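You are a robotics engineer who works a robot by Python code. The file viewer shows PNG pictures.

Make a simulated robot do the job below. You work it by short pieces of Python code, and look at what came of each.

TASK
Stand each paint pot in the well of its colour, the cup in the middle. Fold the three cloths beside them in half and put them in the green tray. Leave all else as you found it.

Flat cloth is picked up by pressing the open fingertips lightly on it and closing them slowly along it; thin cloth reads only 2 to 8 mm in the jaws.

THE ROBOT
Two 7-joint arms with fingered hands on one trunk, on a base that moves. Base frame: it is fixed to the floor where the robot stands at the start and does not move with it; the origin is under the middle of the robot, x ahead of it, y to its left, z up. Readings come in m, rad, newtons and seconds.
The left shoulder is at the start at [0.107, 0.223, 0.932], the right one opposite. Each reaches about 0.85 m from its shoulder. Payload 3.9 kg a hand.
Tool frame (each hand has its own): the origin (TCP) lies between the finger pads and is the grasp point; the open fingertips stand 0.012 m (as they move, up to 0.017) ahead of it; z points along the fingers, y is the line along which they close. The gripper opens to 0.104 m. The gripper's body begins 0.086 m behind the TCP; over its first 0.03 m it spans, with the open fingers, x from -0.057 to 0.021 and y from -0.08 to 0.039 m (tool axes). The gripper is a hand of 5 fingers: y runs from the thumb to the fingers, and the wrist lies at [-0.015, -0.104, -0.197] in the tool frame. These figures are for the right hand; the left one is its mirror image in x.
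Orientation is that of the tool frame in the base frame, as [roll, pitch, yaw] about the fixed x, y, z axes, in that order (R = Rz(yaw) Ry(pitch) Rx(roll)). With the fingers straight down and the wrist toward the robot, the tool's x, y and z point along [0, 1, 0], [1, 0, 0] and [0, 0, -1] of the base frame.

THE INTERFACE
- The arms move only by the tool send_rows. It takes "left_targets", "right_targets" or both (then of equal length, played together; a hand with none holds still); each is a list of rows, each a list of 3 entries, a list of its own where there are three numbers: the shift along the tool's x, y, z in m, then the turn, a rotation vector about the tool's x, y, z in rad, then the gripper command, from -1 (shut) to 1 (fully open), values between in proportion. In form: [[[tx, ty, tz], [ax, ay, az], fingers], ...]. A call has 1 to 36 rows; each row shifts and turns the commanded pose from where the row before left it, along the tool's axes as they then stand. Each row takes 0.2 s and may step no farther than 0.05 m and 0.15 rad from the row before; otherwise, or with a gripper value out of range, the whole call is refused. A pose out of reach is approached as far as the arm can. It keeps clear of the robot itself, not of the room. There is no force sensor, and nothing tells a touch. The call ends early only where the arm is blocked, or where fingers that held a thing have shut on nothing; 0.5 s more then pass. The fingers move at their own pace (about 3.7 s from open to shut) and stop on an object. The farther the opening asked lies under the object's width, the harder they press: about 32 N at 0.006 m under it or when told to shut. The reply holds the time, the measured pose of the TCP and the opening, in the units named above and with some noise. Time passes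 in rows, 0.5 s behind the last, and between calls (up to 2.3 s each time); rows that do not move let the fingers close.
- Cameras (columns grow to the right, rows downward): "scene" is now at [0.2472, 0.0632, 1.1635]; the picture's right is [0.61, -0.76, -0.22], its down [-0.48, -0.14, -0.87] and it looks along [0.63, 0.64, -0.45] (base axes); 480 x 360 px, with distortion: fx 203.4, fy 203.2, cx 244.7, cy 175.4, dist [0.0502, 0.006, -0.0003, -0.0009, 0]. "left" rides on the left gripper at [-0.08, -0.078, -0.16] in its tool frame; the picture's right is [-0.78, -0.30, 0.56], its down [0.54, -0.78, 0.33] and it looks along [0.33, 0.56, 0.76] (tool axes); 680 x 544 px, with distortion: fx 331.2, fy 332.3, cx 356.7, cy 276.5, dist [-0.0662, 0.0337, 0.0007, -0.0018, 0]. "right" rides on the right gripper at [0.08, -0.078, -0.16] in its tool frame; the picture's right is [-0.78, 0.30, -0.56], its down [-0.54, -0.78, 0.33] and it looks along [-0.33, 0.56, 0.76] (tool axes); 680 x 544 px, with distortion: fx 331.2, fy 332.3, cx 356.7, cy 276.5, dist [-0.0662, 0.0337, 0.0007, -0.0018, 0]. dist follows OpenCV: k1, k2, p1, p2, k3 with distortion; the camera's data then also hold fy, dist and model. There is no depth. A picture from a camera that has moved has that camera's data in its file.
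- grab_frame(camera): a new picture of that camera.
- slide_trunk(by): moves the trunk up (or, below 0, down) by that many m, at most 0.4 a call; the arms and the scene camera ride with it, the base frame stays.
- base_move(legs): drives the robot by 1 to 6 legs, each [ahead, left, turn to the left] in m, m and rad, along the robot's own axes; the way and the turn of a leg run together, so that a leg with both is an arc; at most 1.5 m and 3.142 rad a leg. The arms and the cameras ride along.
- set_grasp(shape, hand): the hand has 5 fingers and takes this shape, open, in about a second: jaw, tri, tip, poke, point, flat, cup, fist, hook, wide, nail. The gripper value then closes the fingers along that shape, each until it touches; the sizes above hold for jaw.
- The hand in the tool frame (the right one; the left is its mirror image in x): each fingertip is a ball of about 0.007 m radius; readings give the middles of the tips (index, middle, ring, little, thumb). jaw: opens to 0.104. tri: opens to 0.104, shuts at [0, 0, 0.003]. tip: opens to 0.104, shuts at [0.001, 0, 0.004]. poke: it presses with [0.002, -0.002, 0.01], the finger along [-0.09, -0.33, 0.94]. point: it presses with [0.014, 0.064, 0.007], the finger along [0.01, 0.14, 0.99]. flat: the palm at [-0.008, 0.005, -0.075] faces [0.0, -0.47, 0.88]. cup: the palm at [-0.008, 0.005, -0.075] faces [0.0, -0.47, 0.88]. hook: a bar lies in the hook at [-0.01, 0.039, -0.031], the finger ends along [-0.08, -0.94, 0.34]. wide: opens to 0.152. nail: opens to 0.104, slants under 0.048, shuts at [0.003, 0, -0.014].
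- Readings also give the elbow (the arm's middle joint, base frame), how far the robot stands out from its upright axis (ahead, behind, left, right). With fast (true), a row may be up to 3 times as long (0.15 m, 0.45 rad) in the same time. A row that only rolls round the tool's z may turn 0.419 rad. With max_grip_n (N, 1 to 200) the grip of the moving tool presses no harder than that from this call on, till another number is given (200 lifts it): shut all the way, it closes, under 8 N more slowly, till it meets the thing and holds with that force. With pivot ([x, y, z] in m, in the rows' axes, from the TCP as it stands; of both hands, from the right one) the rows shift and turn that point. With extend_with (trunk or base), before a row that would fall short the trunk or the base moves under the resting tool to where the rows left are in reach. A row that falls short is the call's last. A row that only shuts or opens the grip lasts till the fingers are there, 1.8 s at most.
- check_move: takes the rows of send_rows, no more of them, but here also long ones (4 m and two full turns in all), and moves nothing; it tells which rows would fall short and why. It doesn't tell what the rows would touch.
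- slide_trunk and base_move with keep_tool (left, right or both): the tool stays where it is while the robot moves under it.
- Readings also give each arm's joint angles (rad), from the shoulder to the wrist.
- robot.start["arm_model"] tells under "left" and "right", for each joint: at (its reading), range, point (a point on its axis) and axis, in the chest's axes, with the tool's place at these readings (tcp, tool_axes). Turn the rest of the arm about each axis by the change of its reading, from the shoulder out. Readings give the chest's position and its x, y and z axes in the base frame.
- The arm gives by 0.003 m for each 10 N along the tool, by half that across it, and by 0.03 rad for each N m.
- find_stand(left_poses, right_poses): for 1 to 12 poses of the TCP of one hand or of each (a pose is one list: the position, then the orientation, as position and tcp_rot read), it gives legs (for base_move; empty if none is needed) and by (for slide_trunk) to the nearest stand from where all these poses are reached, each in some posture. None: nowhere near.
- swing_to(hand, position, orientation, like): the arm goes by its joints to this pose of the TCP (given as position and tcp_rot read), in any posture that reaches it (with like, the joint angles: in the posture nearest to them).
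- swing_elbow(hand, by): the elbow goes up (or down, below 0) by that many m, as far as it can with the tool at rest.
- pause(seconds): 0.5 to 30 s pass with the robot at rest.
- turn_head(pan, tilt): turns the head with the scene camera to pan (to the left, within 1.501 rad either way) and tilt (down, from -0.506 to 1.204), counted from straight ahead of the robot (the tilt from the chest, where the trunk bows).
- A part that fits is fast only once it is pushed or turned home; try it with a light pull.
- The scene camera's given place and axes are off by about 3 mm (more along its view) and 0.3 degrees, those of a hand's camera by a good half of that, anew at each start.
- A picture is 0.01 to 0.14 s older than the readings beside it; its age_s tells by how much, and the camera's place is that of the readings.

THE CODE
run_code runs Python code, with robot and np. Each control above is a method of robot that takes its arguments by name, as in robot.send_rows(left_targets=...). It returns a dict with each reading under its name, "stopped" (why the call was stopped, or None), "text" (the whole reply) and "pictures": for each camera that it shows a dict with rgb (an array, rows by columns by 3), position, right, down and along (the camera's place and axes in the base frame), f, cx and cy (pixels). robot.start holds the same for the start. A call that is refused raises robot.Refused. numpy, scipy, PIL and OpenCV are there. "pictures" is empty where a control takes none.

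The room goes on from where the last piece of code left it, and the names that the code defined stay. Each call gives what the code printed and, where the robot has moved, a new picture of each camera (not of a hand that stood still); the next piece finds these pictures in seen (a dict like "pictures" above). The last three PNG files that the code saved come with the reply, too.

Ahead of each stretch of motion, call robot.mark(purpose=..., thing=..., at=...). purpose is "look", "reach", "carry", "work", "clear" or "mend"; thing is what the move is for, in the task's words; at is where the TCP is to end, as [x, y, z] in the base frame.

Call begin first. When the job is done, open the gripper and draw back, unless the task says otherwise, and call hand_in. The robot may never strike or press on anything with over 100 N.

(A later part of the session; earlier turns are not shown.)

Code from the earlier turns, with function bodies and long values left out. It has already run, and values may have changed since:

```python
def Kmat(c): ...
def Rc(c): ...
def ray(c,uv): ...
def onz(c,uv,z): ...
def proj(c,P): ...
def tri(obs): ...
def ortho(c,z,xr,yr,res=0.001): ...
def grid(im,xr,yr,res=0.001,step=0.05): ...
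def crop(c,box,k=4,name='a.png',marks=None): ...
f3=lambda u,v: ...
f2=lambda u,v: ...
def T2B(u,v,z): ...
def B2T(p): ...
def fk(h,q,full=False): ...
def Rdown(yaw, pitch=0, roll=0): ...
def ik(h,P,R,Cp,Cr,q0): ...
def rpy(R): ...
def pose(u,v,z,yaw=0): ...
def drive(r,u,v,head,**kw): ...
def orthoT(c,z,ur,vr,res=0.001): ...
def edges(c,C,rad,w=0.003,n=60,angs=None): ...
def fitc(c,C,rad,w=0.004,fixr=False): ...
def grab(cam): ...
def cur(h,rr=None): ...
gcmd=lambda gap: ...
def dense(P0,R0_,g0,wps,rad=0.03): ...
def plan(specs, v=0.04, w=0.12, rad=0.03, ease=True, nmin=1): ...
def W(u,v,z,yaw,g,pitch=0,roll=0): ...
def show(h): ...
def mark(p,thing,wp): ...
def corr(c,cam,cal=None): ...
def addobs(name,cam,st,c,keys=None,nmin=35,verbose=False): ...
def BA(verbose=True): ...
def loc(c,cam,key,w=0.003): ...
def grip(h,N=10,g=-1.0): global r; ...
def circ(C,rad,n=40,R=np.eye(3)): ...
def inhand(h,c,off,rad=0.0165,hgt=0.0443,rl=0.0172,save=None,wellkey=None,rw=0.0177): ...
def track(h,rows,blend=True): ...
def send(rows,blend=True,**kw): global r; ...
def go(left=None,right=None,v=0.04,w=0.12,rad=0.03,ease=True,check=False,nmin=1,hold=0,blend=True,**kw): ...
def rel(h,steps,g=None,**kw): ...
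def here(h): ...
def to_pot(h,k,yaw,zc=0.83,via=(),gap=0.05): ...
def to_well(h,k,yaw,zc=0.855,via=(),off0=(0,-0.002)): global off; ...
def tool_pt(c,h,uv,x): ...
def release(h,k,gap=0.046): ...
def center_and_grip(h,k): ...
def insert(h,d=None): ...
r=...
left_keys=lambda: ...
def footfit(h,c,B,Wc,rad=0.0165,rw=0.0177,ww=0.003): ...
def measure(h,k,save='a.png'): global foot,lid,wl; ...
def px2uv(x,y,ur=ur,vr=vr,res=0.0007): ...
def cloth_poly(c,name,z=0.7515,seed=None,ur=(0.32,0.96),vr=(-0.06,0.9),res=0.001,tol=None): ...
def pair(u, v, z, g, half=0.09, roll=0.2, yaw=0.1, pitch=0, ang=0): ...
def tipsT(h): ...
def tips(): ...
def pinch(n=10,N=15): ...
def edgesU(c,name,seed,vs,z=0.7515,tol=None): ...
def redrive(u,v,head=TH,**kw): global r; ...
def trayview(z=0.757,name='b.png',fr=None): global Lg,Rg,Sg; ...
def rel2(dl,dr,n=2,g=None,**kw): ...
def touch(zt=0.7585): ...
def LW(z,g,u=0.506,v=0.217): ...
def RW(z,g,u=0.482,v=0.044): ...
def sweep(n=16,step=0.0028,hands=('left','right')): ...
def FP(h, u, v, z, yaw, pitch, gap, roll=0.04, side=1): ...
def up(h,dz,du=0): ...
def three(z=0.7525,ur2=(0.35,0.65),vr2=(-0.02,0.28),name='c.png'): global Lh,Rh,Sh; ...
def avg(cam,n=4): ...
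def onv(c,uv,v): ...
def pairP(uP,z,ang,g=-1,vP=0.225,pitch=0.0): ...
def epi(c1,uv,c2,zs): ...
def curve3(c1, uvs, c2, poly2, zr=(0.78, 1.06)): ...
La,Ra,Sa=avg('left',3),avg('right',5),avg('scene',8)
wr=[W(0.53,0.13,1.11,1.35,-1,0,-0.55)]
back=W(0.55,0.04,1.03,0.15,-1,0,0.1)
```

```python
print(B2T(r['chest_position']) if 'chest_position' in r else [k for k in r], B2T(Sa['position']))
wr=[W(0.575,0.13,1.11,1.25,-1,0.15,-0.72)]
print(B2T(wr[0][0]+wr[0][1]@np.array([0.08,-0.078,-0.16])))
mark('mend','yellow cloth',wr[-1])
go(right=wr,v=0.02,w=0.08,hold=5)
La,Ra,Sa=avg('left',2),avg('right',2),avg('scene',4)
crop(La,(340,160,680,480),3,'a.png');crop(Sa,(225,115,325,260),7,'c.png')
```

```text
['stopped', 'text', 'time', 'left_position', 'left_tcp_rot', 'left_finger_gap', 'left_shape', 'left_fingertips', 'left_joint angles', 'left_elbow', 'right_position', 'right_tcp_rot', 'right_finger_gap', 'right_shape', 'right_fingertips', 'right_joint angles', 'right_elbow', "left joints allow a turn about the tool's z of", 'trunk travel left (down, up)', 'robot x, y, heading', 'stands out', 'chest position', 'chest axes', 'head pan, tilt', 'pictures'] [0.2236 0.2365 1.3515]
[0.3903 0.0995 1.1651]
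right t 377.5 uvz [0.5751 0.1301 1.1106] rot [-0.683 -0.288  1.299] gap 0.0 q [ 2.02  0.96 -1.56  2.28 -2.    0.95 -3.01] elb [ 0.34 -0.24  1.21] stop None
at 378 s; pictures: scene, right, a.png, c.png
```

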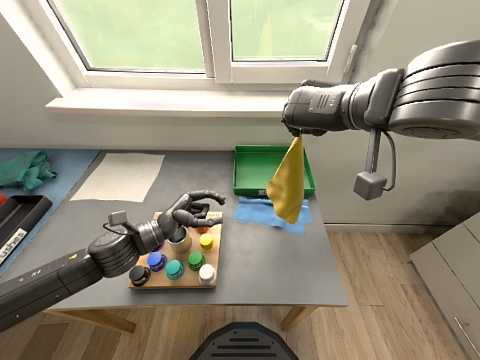

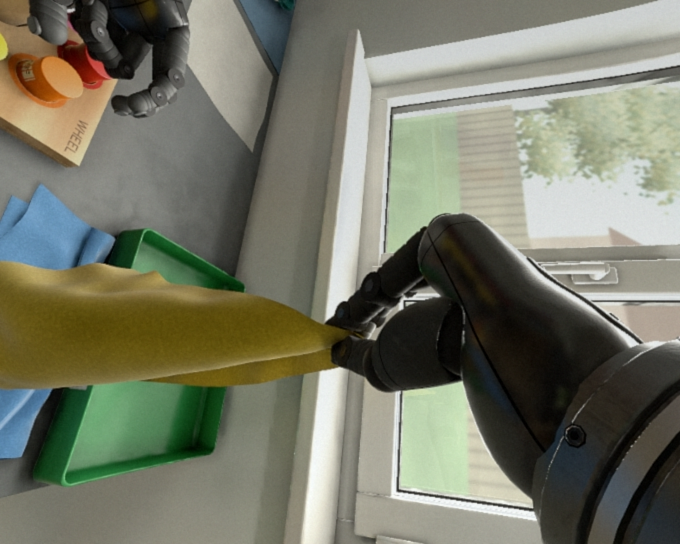

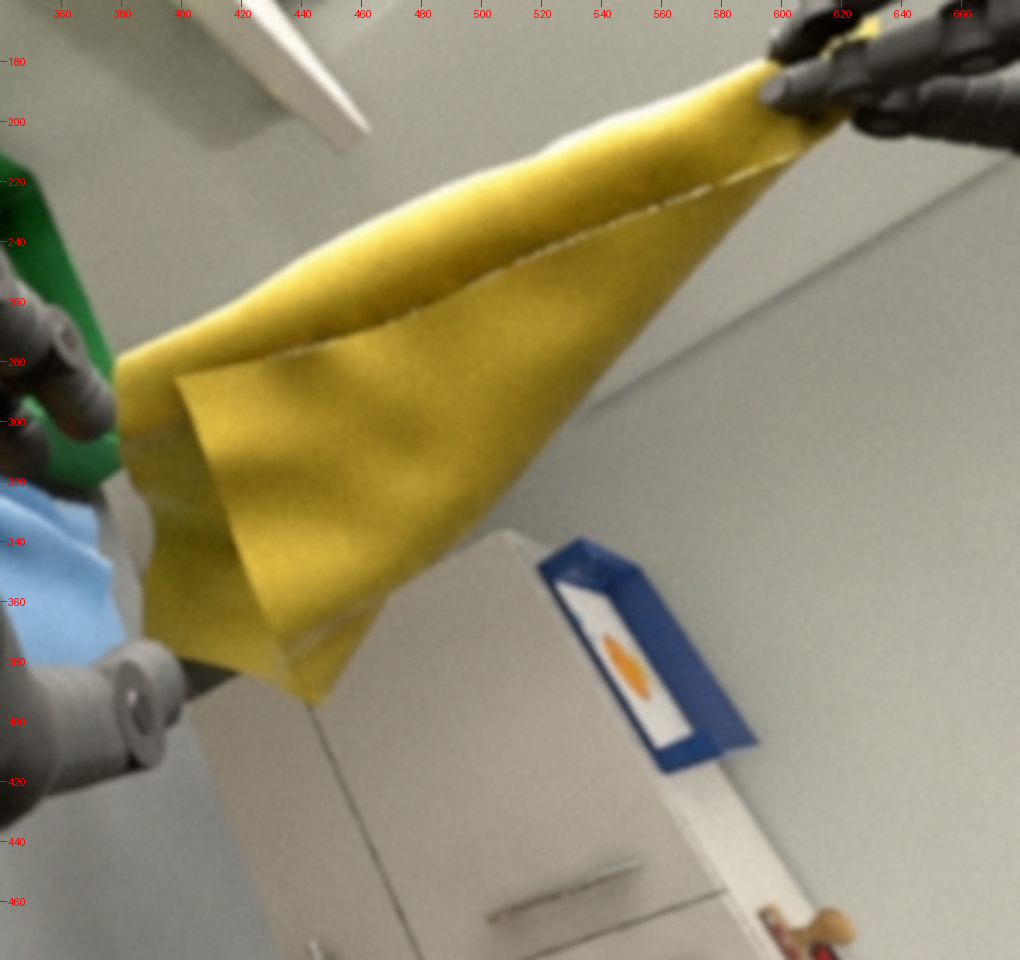

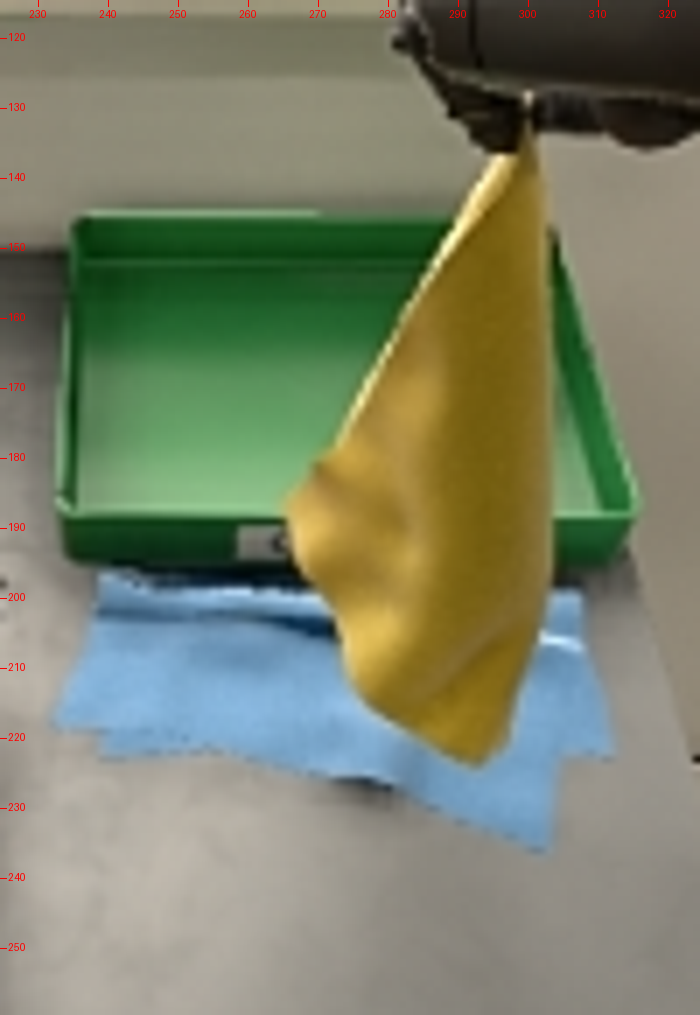

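```python
La,Ra,Sa=avg('left',2),avg('right',3),avg('scene',4)
def epiline(c1,uv,c2,t0=0.15,t1=0.5,n=36):
    d=ray(c1,np.array(uv,float));P=c1['position']+np.linspace(t0,t1,n)[:,None]*d
    return P,proj(c2,P)
P,q=epiline(La,(398,285),Ra);P,qs=epiline(La,(398,285),Sa)
crop(Ra,(0,230,240,400),5,'b.png',marks=q);crop(Sa,(245,140,315,230),11,'c.png',marks=qs);crop(La,(360,240,500,400),6,'a.png')
for a,b,c in zip(B2T(P),q,qs): 
    if 0.1<a[1]<0.25: print(a,np.round(b),np.round(c,1))
```

```text
[0.5482 0.2472 0.9406] [143. 169.] [240.3 190.9]
[0.5531 0.2392 0.9371] [141. 182.] [243.5 190.2]
[0.558  0.2312 0.9337] [140. 195.] [246.5 189.6]
[0.563  0.2232 0.9302] [139. 207.] [249.5 189. ]
[0.5679 0.2152 0.9268] [138. 219.] [252.5 188.4]
[0.5728 0.2072 0.9234] [136. 231.] [255.3 187.8]
[0.5777 0.1992 0.9199] [135. 243.] [258.1 187.2]
[0.5827 0.1912 0.9165] [134. 254.] [260.9 186.6]
[0.5876 0.1832 0.913 ] [133. 265.] [263.6 186. ]
[0.5925 0.1752 0.9096] [132. 276.] [266.2 185.5]
[0.5974 0.1672 0.9062] [131. 287.] [268.8 185. ]
[0.6024 0.1592 0.9027] [130. 298.] [271.4 184.4]
[0.6073 0.1512 0.8993] [129. 308.] [273.9 183.9]
[0.6122 0.1432 0.8958] [129. 318.] [276.3 183.4]
[0.6172 0.1352 0.8924] [128. 328.] [278.7 182.9]
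[0.6221 0.1273 0.889 ] [127. 338.] [281.  182.4]
[0.627  0.1193 0.8855] [126. 348.] [283.3 181.9]
[0.6319 0.1113 0.8821] [125. 357.] [285.6 181.5]
[0.6369 0.1033 0.8786] [125. 366.] [287.8 181. ]
at 378 s; pictures: b.png, c.png, a.png
```

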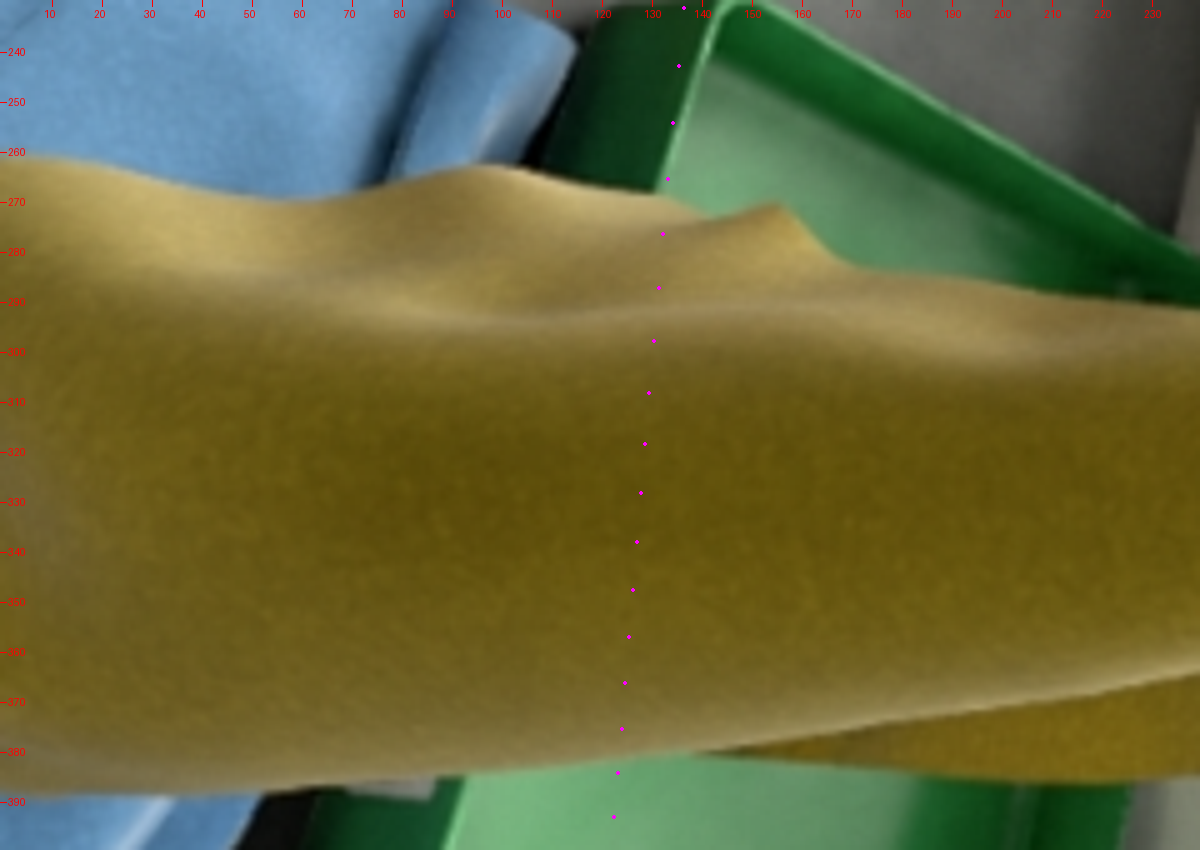

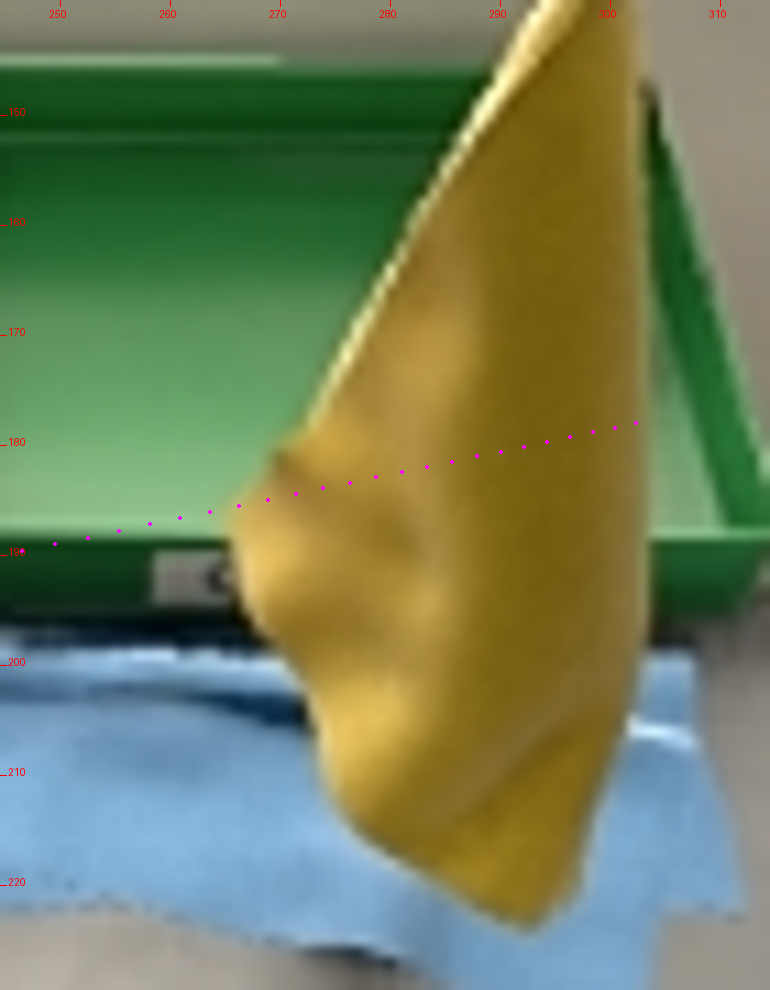

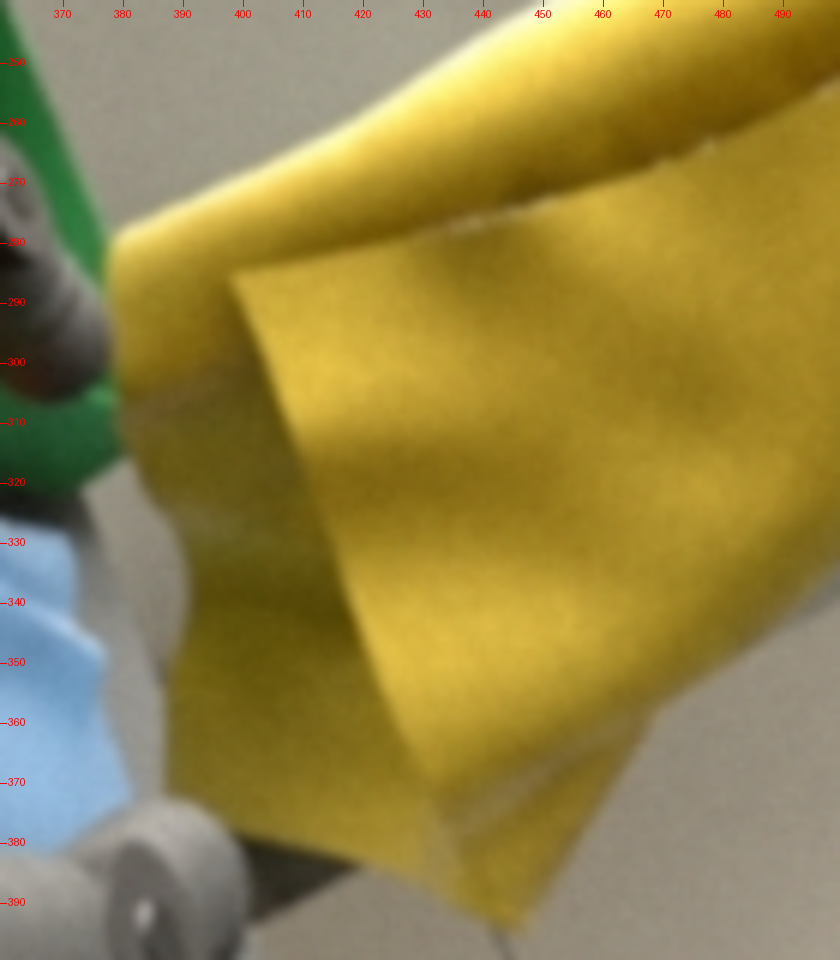

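```python
P,e=tri([(La,np.array([398,285.])),(Ra,np.array([132.5,269])),(Sa,np.array([265.5,185.5]))]);print(B2T(P),e)
print('lower');print(curve3(La,[(404,298),(410,312),(415,328),(420,345),(430,370)],Ra,[(132.5,269),(115,266),(97,262),(75,266),(55,269),(30,266),(0,261)]))
print(curve3(La,[(404,298),(410,312),(415,328),(420,345),(430,370)],Sa,[(265.5,185.5),(265.5,190),(267.5,196),(272.5,203),(274,211),(277,215.5)]))
print('upper');print(curve3(La,[(410,283),(425,279),(440,277),(460,270),(480,262)],Ra,[(132.5,269),(143,273),(155,270),(168,282),(200,285),(240,291)]))
print('far');print(curve3(La,[(378,280),(400,270),(430,254),(460,236)],Sa,[(266,190),(273,178),(281,161),(294,140)]))
print(B2T(La['position']))
for yaw in (-0.6,-0.8,-1.0,-1.2):
    print(yaw,go(left=[W(0.60,0.25,0.93,yaw,gcmd(0.036),0,-1.45),W(0.58,0.17,0.925,yaw,gcmd(0.036),0,-1.45)],check=True))
```

```text
[0.5896 0.1793 0.912 ] [0.6, 1.6, 0.6]
lower
[[ 0.5749  0.1777  0.9107  0.1213]
 [ 0.5602  0.1747  0.909   0.1724]
 [ 0.5472  0.1661  0.9031  0.2893]
 [ 0.5322  0.1601  0.8979  0.307 ]
 [ 0.507   0.1587  0.8962 18.1026]]
[[0.5744 0.1784 0.911  0.0366]
 [0.56   0.1751 0.9092 0.0315]
 [0.5469 0.1669 0.9034 0.0623]
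 [0.532  0.1605 0.8981 0.1015]
 [0.5083 0.154  0.894  0.0324]]
upper
[[0.5849 0.1772 0.923  0.2116]
 [0.5807 0.1737 0.9374 0.1345]
 [0.5738 0.1721 0.9509 0.0781]
 [0.5718 0.1645 0.9688 0.0644]
 [0.5688 0.1604 0.9875 0.1701]]
far
[[0.6232 0.1597 0.8831 0.1084]
 [0.6195 0.1543 0.9103 0.0607]
 [0.6168 0.1477 0.9469 0.013 ]
 [0.6166 0.1408 0.9824 0.1786]]
[0.425  0.447  1.0265]
9 every row is in reach
left 
-0.6 True
11 every row is in reach
left 
-0.8 True
12 every row is in reach
left 
-1.0 True
14 every row is in reach
left 
-1.2 True
at 378 s; pictures: scene
```

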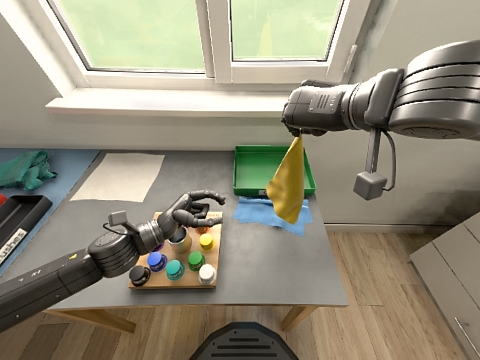

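```python
g=gcmd(0.042)
wl=[W(0.585,0.27,0.932,-0.6,g,0,-1.45),W(0.610,0.200,0.934,-0.9,g,0,-1.45)]
mark('mend','yellow cloth',T2B(0.571,0.174,0.932))
go(left=wl,v=0.022,w=0.1,rad=0.03)
La,Ra,Sa=avg('left',2),avg('right',2),avg('scene',2)
B_=T2B(0.5896,0.1793,0.912)
crop(La,(320,200,560,440),4,'a.png',marks=[proj(La,B_)]);crop(Ra,(40,160,280,400),4,'b.png',marks=[proj(Ra,B_)])
```

```text
left t 381.4 uvz [0.6103 0.2006 0.9335] rot [-1.446 -0.207 -0.712] gap 0.042 q [ 1.28  0.32 -1.52  0.87 -0.24  1.23  2.82] elb [0.44 0.55 1.03] stop None
at 384 s; pictures: scene, left, a.png, b.png
```

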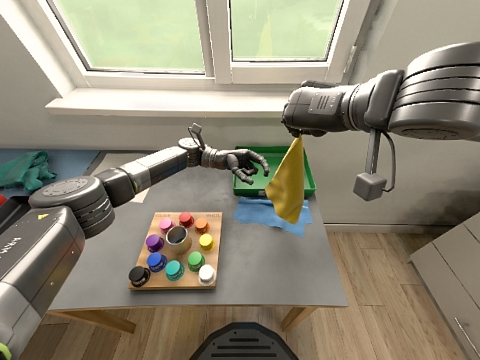

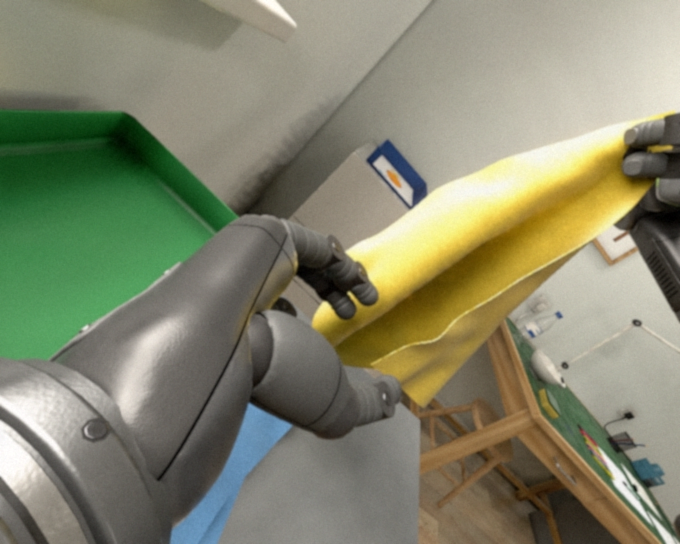

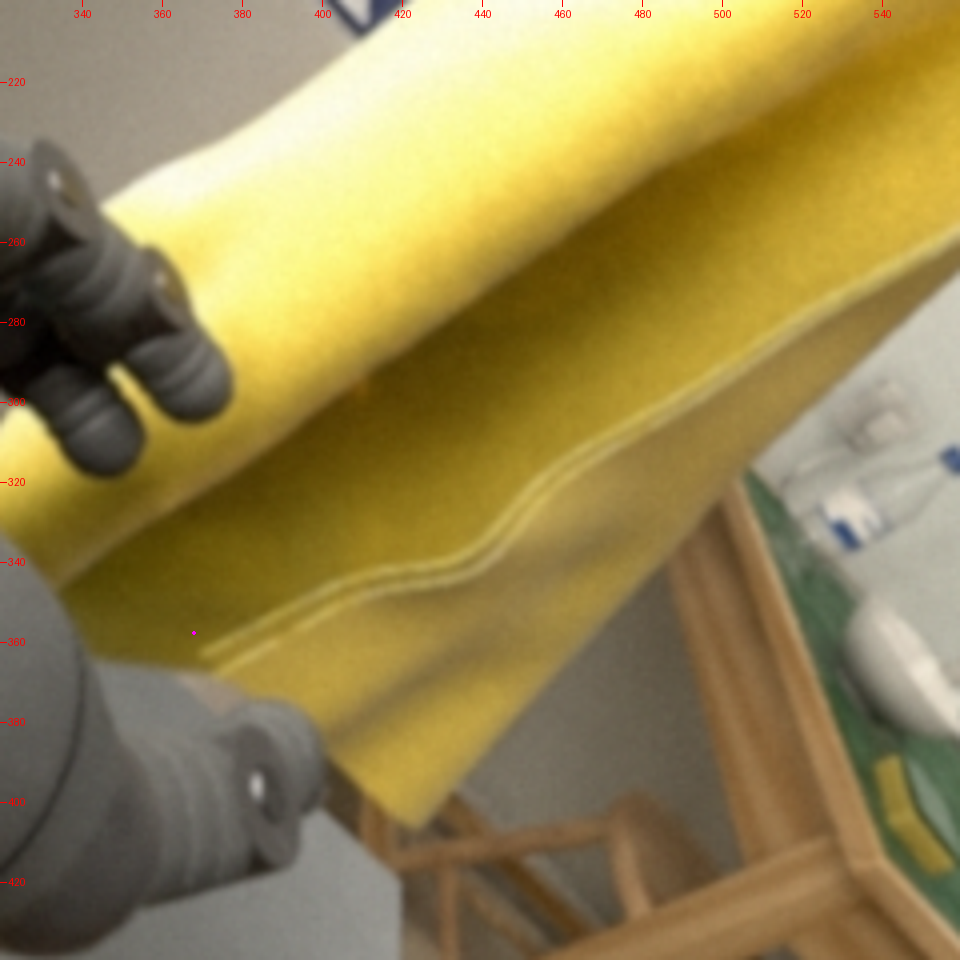

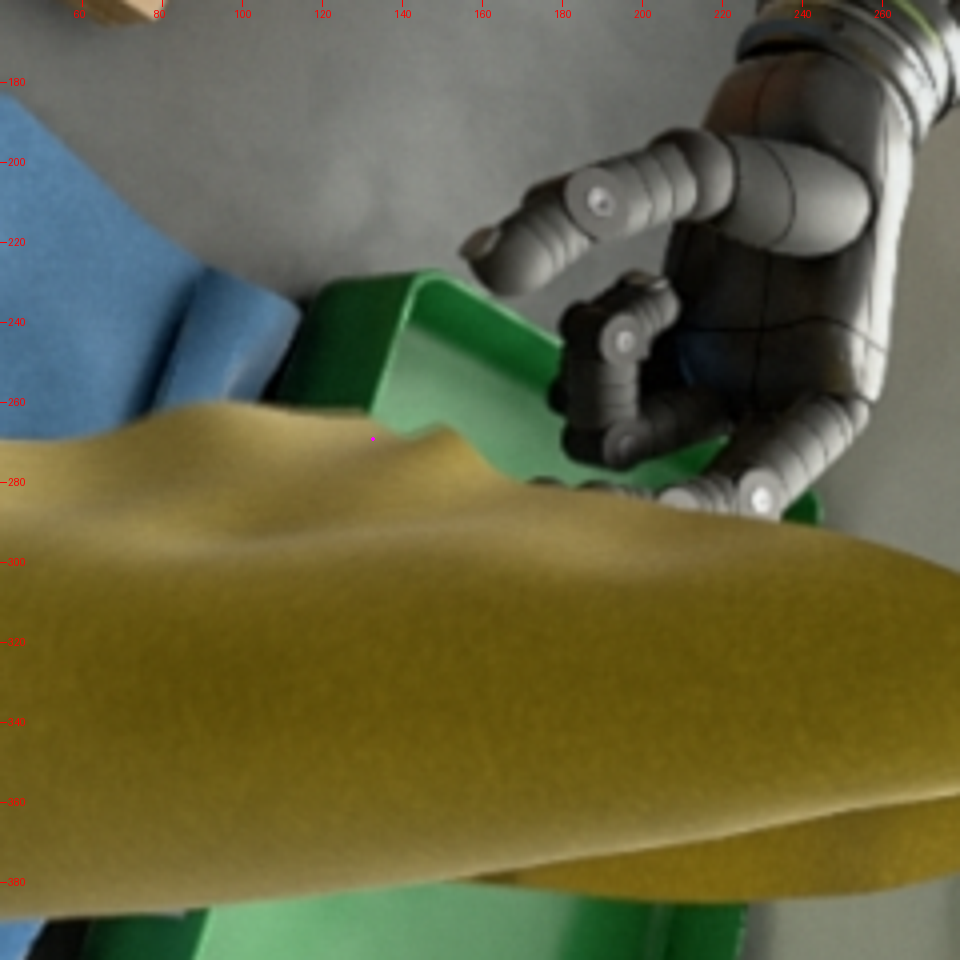

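```python
P,e=tri([(La,np.array([371,365.])),(Ra,np.array([131,263.]))]);print(B2T(P),e)
wl=[W(0.585,0.184,0.933,-0.95,gcmd(0.036),0,-1.45),W(0.567,0.175,0.933,-1.0,gcmd(0.03),0,-1.45)]
go(left=wl,v=0.014,w=0.07,rad=0.01)
send({'left_targets':[[[0,0,0],[0,0,0],-1]]},False,max_grip_n=20)
La,Ra=avg('left',1),avg('right',1)
crop(La,(280,200,520,440),4,'a.png');crop(Ra,(40,160,280,400),4,'b.png')
```

```text
[0.5861 0.1836 0.9124] [0.0, 0.1]
left t 385.6 uvz [0.5672 0.1752 0.9326] rot [-1.444 -0.207 -0.814] gap 0.03 q [ 1.27  0.32 -1.54  1.01 -0.26  1.2   2.83] elb [0.44 0.55 1.02] stop None
left t 388.5 uvz [0.567  0.175  0.9331] rot [-1.444 -0.207 -0.814] gap 0.0 q [ 1.27  0.32 -1.54  1.01 -0.26  1.2   2.83] elb [0.44 0.55 1.02] stop None
at 390 s; pictures: scene, left, a.png, b.png
```

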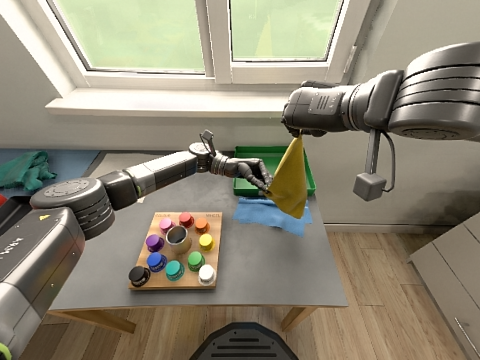

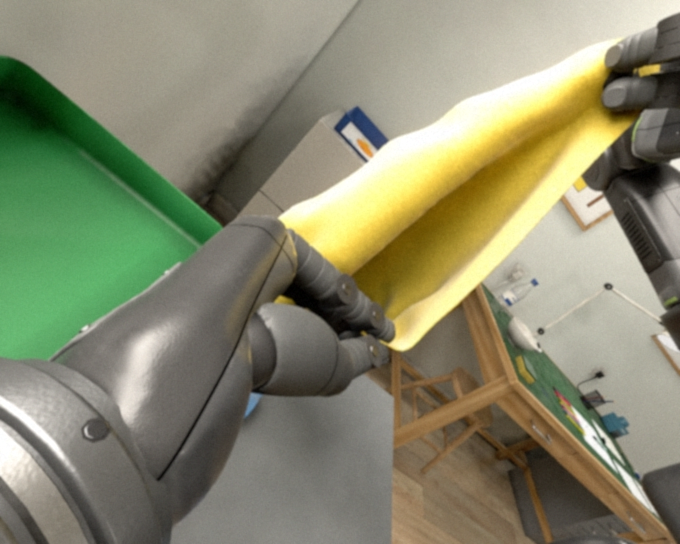

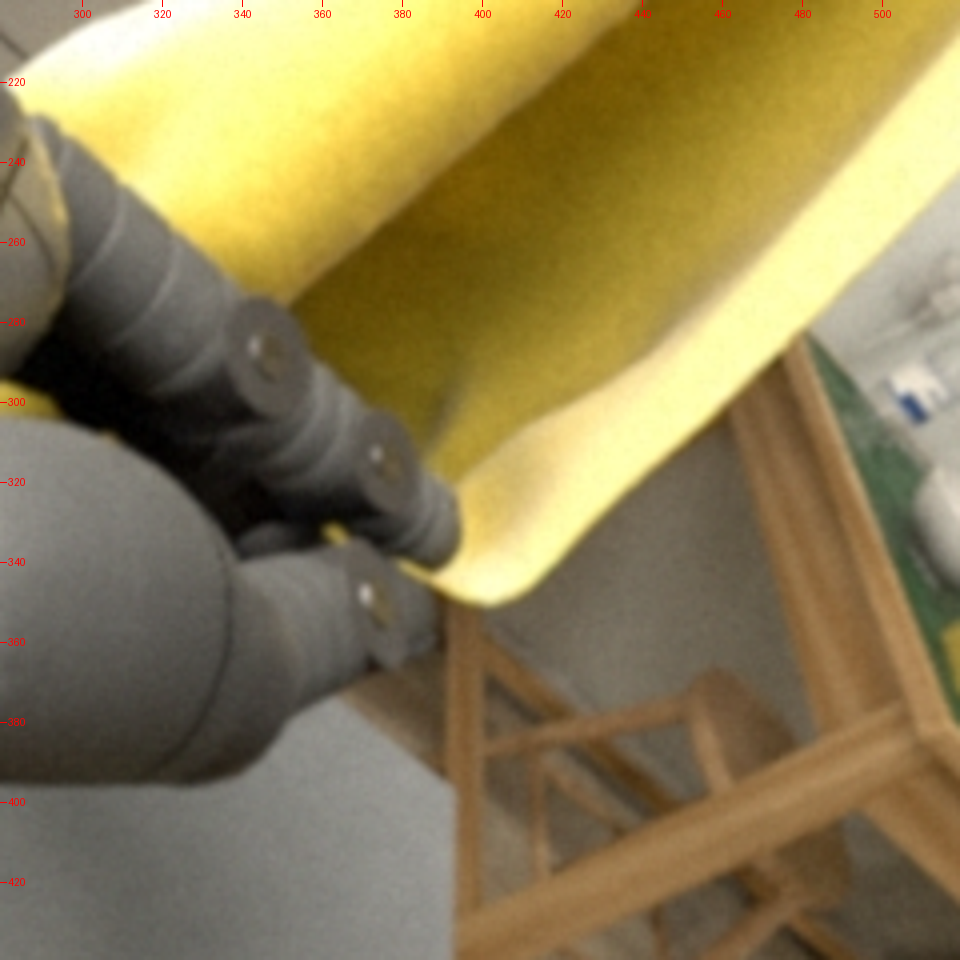

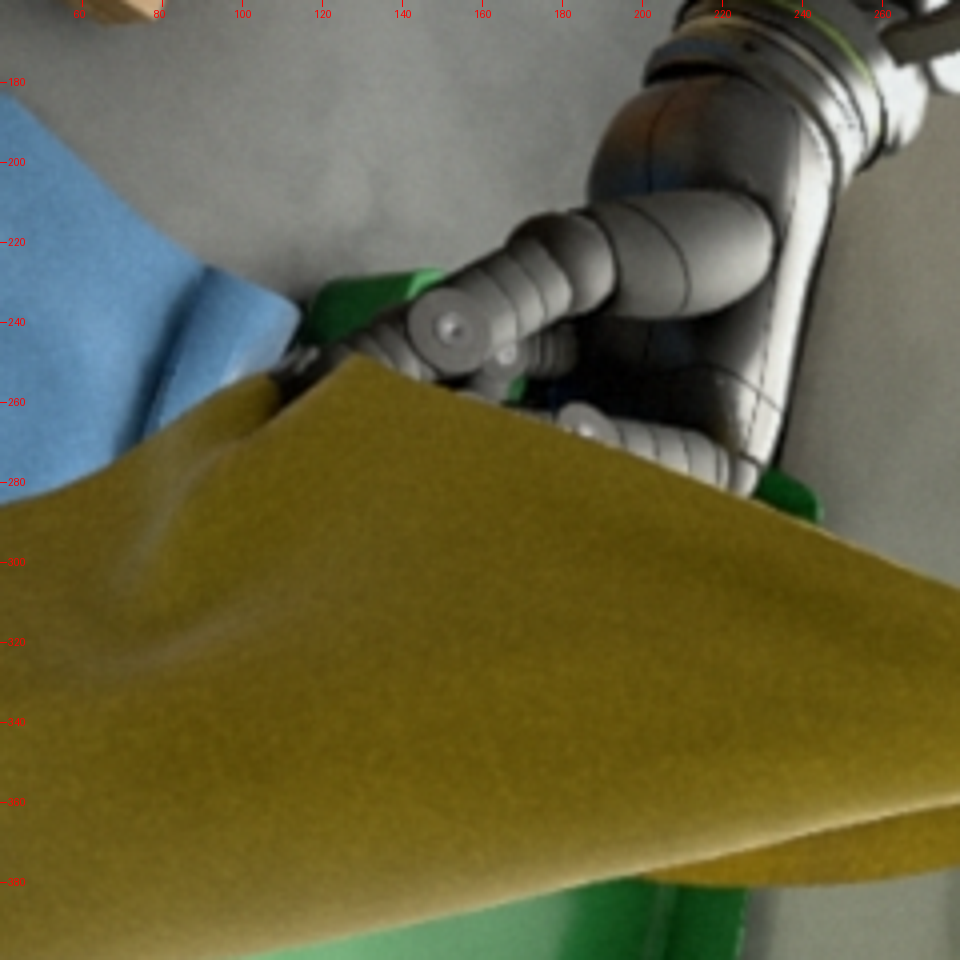

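```python
e_=pair(0.62,0.134,1.04,-1,0.097,0.1,0.06,0.2)
wr=[W(0.59,0.07,1.09,0.6,-1,0.15,-0.25),e_[1]]
wl=[W(0.59,0.22,0.985,-0.5,-1,0.1,-0.8),e_[0]]
mark('carry','yellow cloth',e_[0])
go(left=wl,right=wr,v=0.02,w=0.085,rad=0.05,hold=3)
La,Ra,Sa=avg('left',1),avg('right',1),avg('scene',2)
crop(Sa,(200,120,400,260),5,'c.png')
```

```text
left t 395.7 uvz [0.6194 0.2297 1.0396] rot [-0.061 -0.216 -0.064] gap 0.0 q [ 2.67 -0.01 -2.5   1.94  1.27 -0.52  2.07] elb [0.33 0.45 1.41] stop None
right t 395.7 uvz [0.6212 0.0365 1.0399] rot [ 0.141 -0.177  0.059] gap 0.0 q [ 1.88  1.06 -1.6   2.12 -2.08  1.16 -1.98] elb [ 0.32 -0.26  1.18] stop None
at 396 s; pictures: scene, right, left, c.png
```

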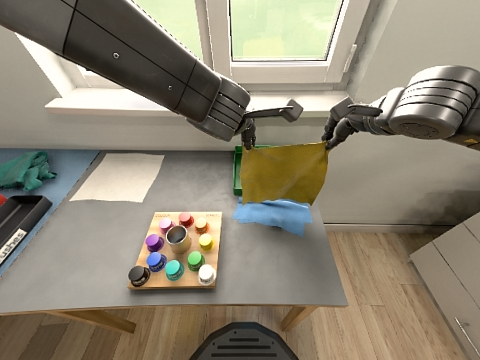

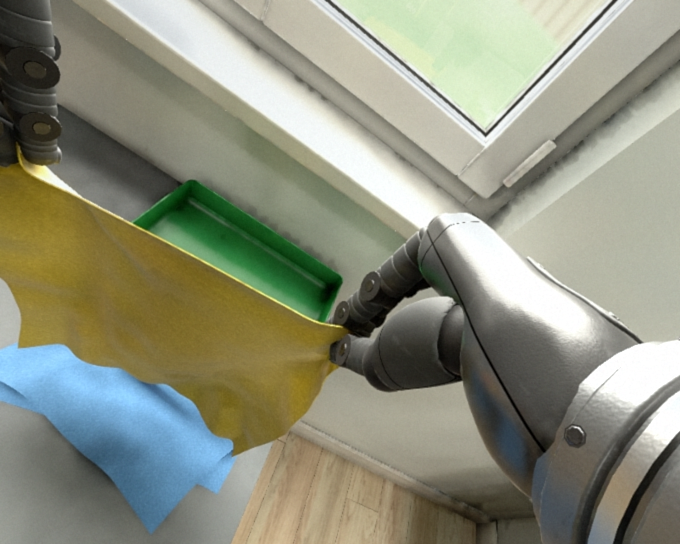

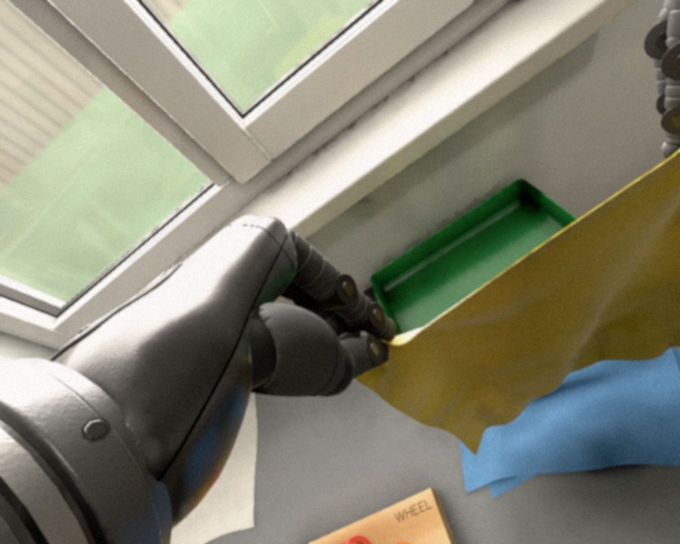

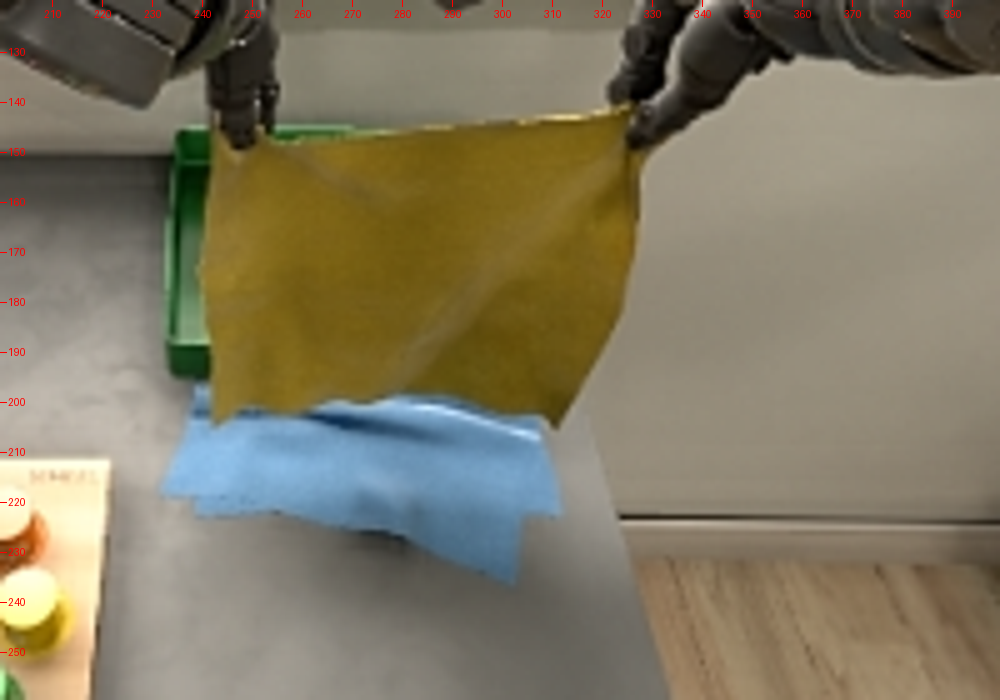

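```python
Sa,La,Ra=avg('scene',1),avg('left',1),avg('right',1)
crop(La,(330,300,530,500),5,'a.png');crop(Ra,(190,290,390,490),5,'b.png');crop(Sa,(230,130,340,215),9,'c.png')
for o in ([(La,(476,455)),(Sa,(242.5,205))],[(Ra,(233,456)),(Sa,(311,205.5))]):
    P,e=tri([(c,np.array(uv,float)) for c,uv in o]);print(B2T(P),e)
print(r['trunk travel left (down, up)'],r['chest position'])
```

```text
[0.5973 0.241  0.8062] [0.5, 0.1]
[0.5923 0.0257 0.8134] [0.3, 0.1]
[-0.255, 0.136] [0.0561, 0.2528, 1.1401]
at 396 s; pictures: a.png, b.png, c.png
```

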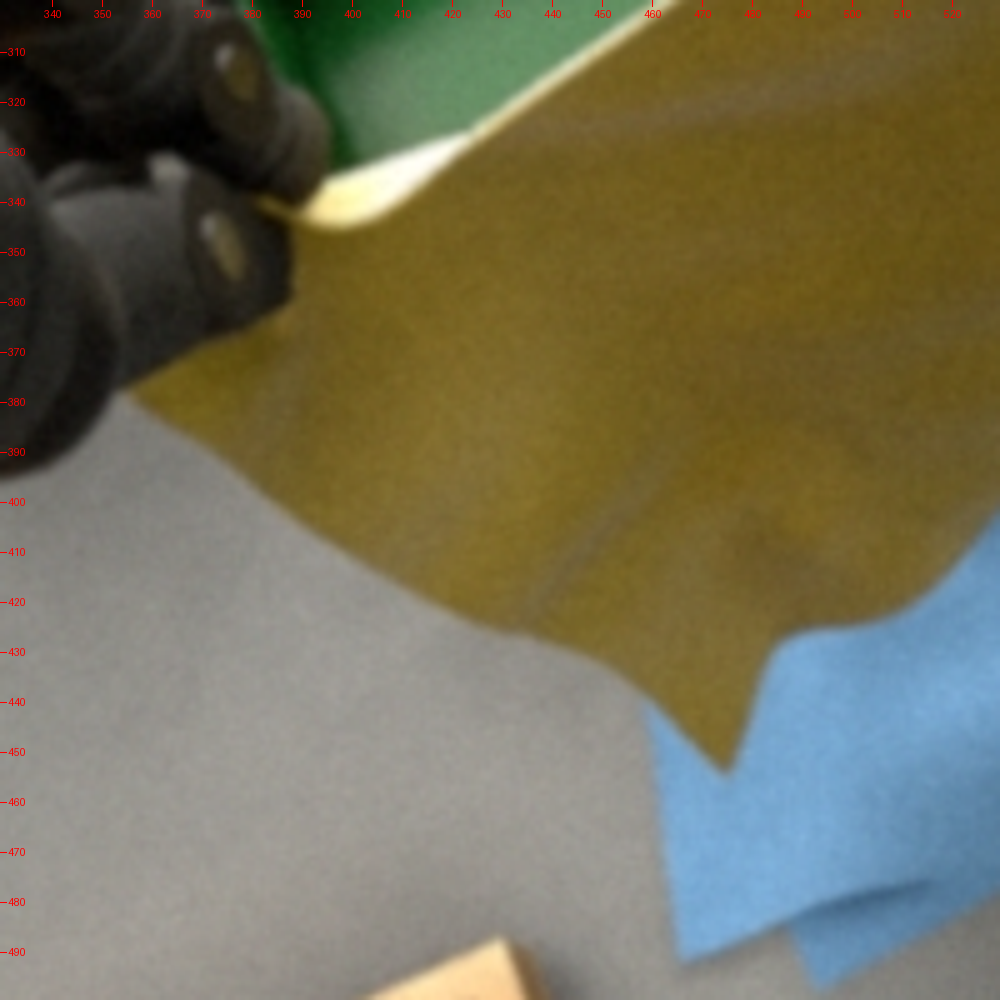

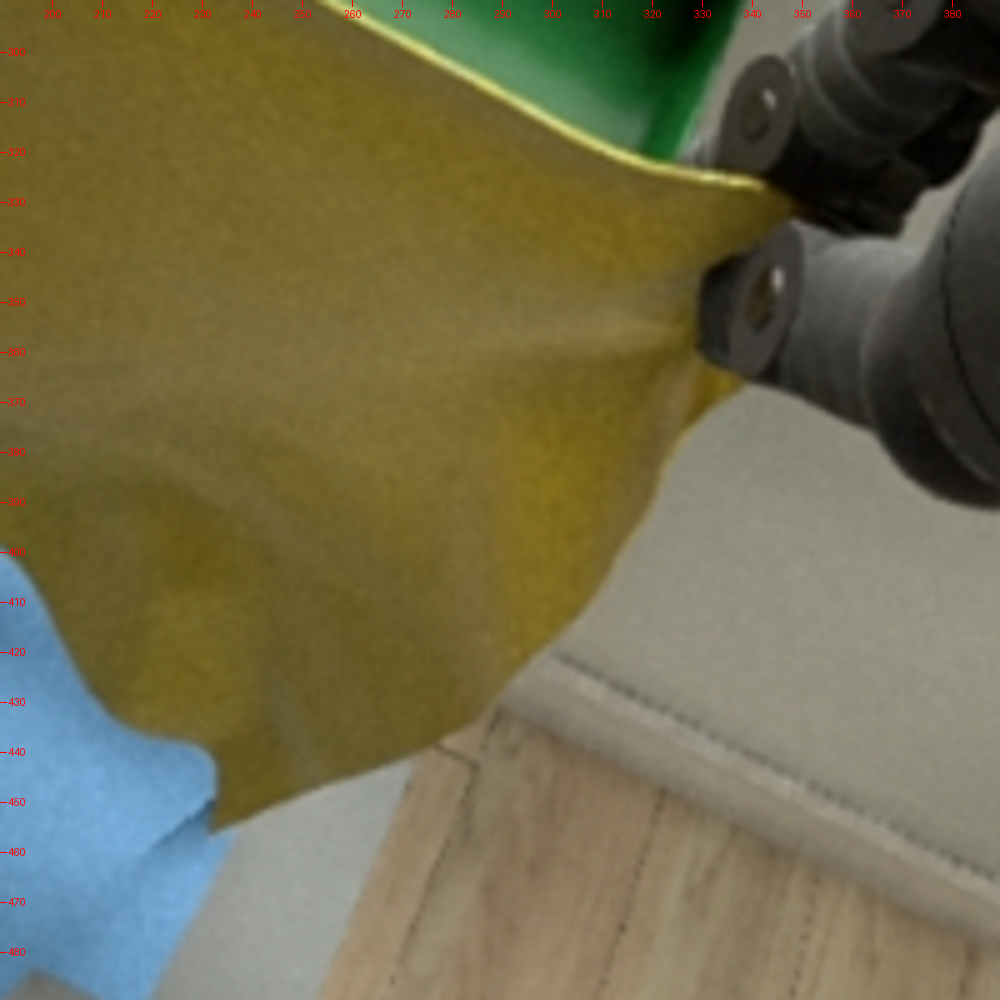

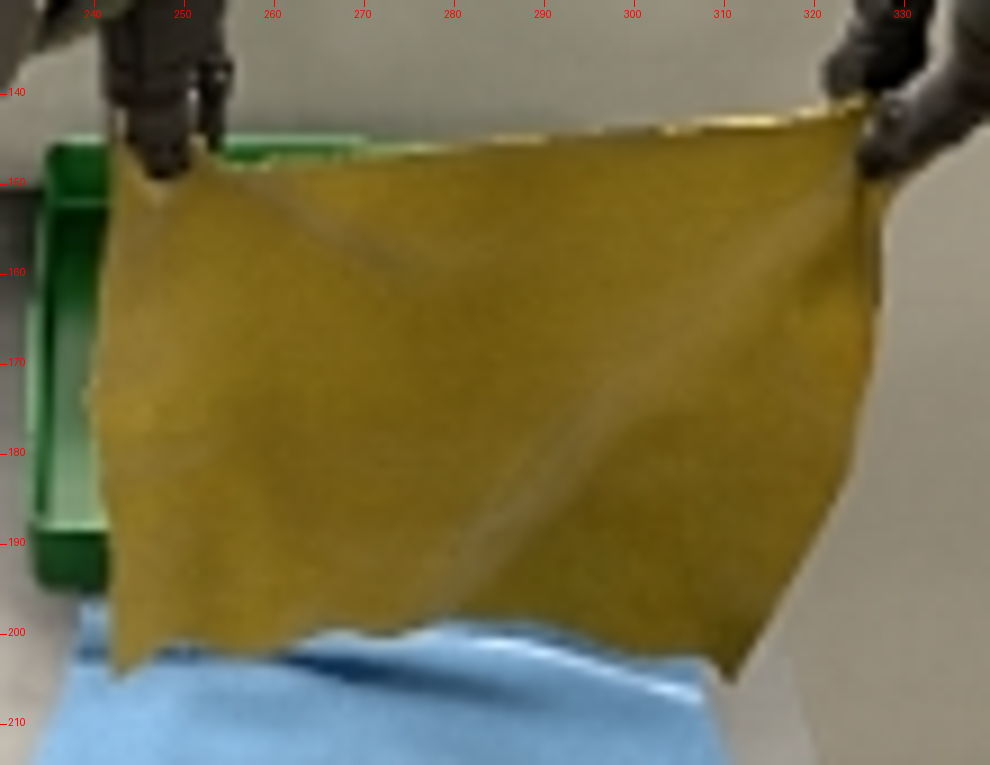

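```python
def pr(u,z,pitch,g=-1,half=0.097,roll=0.1,yaw=0.06,v=0.134,dz=0.0,du=0.0):
    a,b=pair(u,v,z,g,half,roll,yaw,pitch)
    return (a[0]+T2B(du,0,dz),a[1],a[2]),(b[0]-T2B(du,0,dz),b[1],b[2])
def gop(p,**kw): return go(left=[w[0] for w in p],right=[w[1] for w in p],**kw)
p=[pr(0.725,1.045,0.35,dz=0.002),pr(0.75,0.99,0.42,dz=0.002),pr(0.868,0.866,0.65,dz=0.002)]
p2=[pr(0.81,0.845,0.6),pr(0.775,0.81,0.55),pr(0.757,0.781,0.5)]
print(gop(p+p2,v=0.02,check=True))
mark('work','yellow cloth',p[-1][0])
gop(p,v=0.013,rad=0.03)
trayview()
```

```text
25 right hand would fall short: row 21 (row 21: joint 5, 7 at its end (1 is at the shoulder); short by 0.017 m and 0.017 rad; another posture of the arm reaches the last pose; with extend_with the robot looks for a place from which the rows are in reach)
left 
False
left t 401.9 uvz [0.8682 0.2305 0.8678] rot [ 0.062 -0.653 -0.116] gap 0.0 q [ 1.52  0.08 -2.03  0.94  0.06 -0.68  2.04] elb [0.47 0.47 1.09] stop None
right t 401.9 uvz [0.8689 0.037  0.8635] rot [ 0.254 -0.611  0.013] gap 0.0 q [ 0.82  0.32 -0.46  1.14 -2.87  0.46 -2.78] elb [ 0.38 -0.08  0.92] stop None
at 402 s; pictures: scene, right, left, b.png
```

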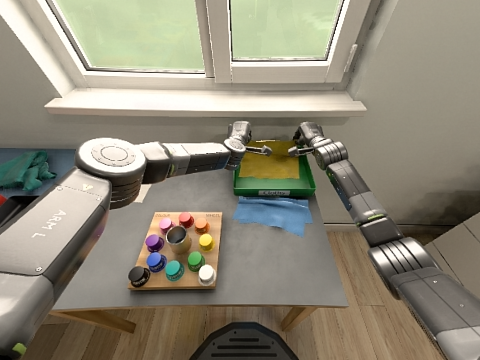

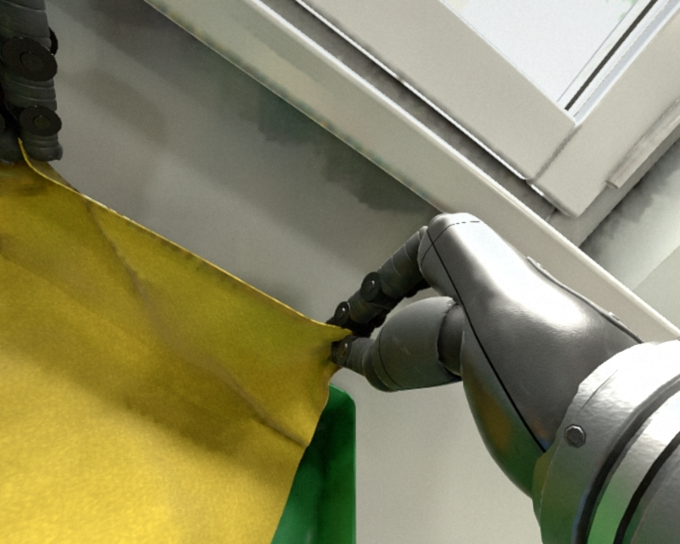

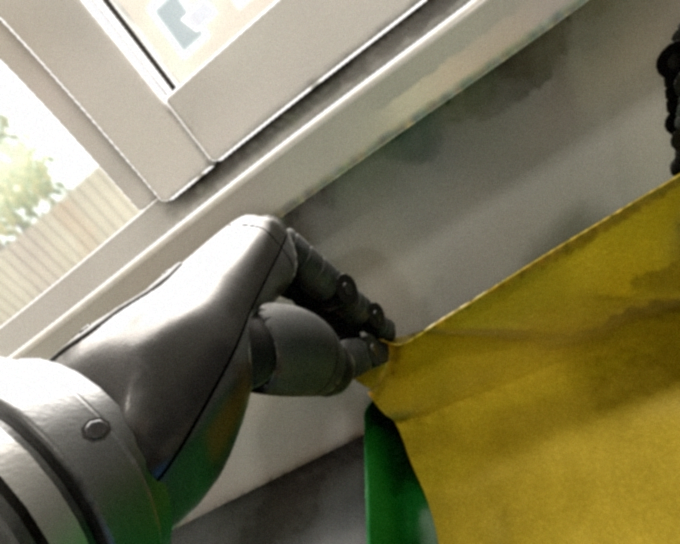

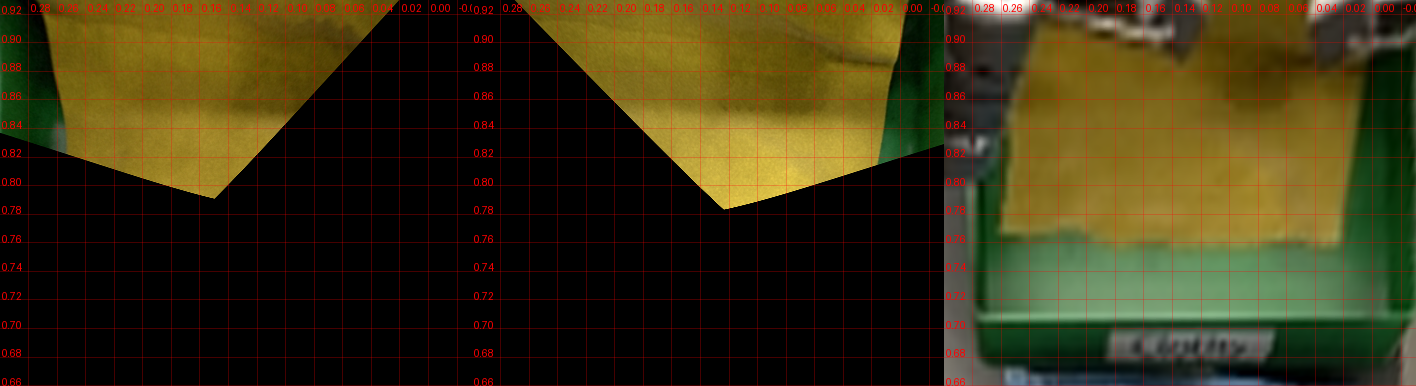

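```python
for yaw,roll,pf in ((0.06,0.1,0.5),(0.14,0.1,0.5),(0.2,0.1,0.5),(0.14,0.1,0.4),(0.14,0.18,0.45),(0.1,0.1,0.35)):
    p2=[pr(0.83,0.85,0.55,yaw=yaw,roll=roll,v=0.137,du=0.002),pr(0.80,0.815,(0.55+pf)/2,yaw=yaw,roll=roll,v=0.14,du=0.003),pr(0.784,0.782,pf,yaw=yaw,roll=roll,v=0.141,du=0.004)]
    print(yaw,roll,pf,gop(p2,v=0.012,rad=0.02,check=True))
print(r['right_fingertips'])
```

```text
12 right hand would fall short: row 6, 8, 11 (row 6: joint 5, 7 at its end (1 is at the shoulder); short by 0.008 m and 0.017 rad; another posture of the arm reaches the last pose; with extend_with the robot looks for a place from which the rows are in reach)
left 
0.06 0.1 0.5 False
12 every row is in reach
left 
0.14 0.1 0.5 True
12 every row is in reach
left 
0.2 0.1 0.5 True
12 every row is in reach
left 
0.14 0.1 0.4 True
12 every row is in reach
left 
0.14 0.18 0.45 True
12 every row is in reach
left 
0.1 0.1 0.35 True
[[0.0086, -0.0005, 0.0038], [-0.0074, 0.0036, 0.0039], [-0.0253, -0.0041, -0.0653], [-0.0371, -0.0059, -0.0712], [-0.0023, -0.009, 0.0043]]
at 402 s; pictures: scene
```

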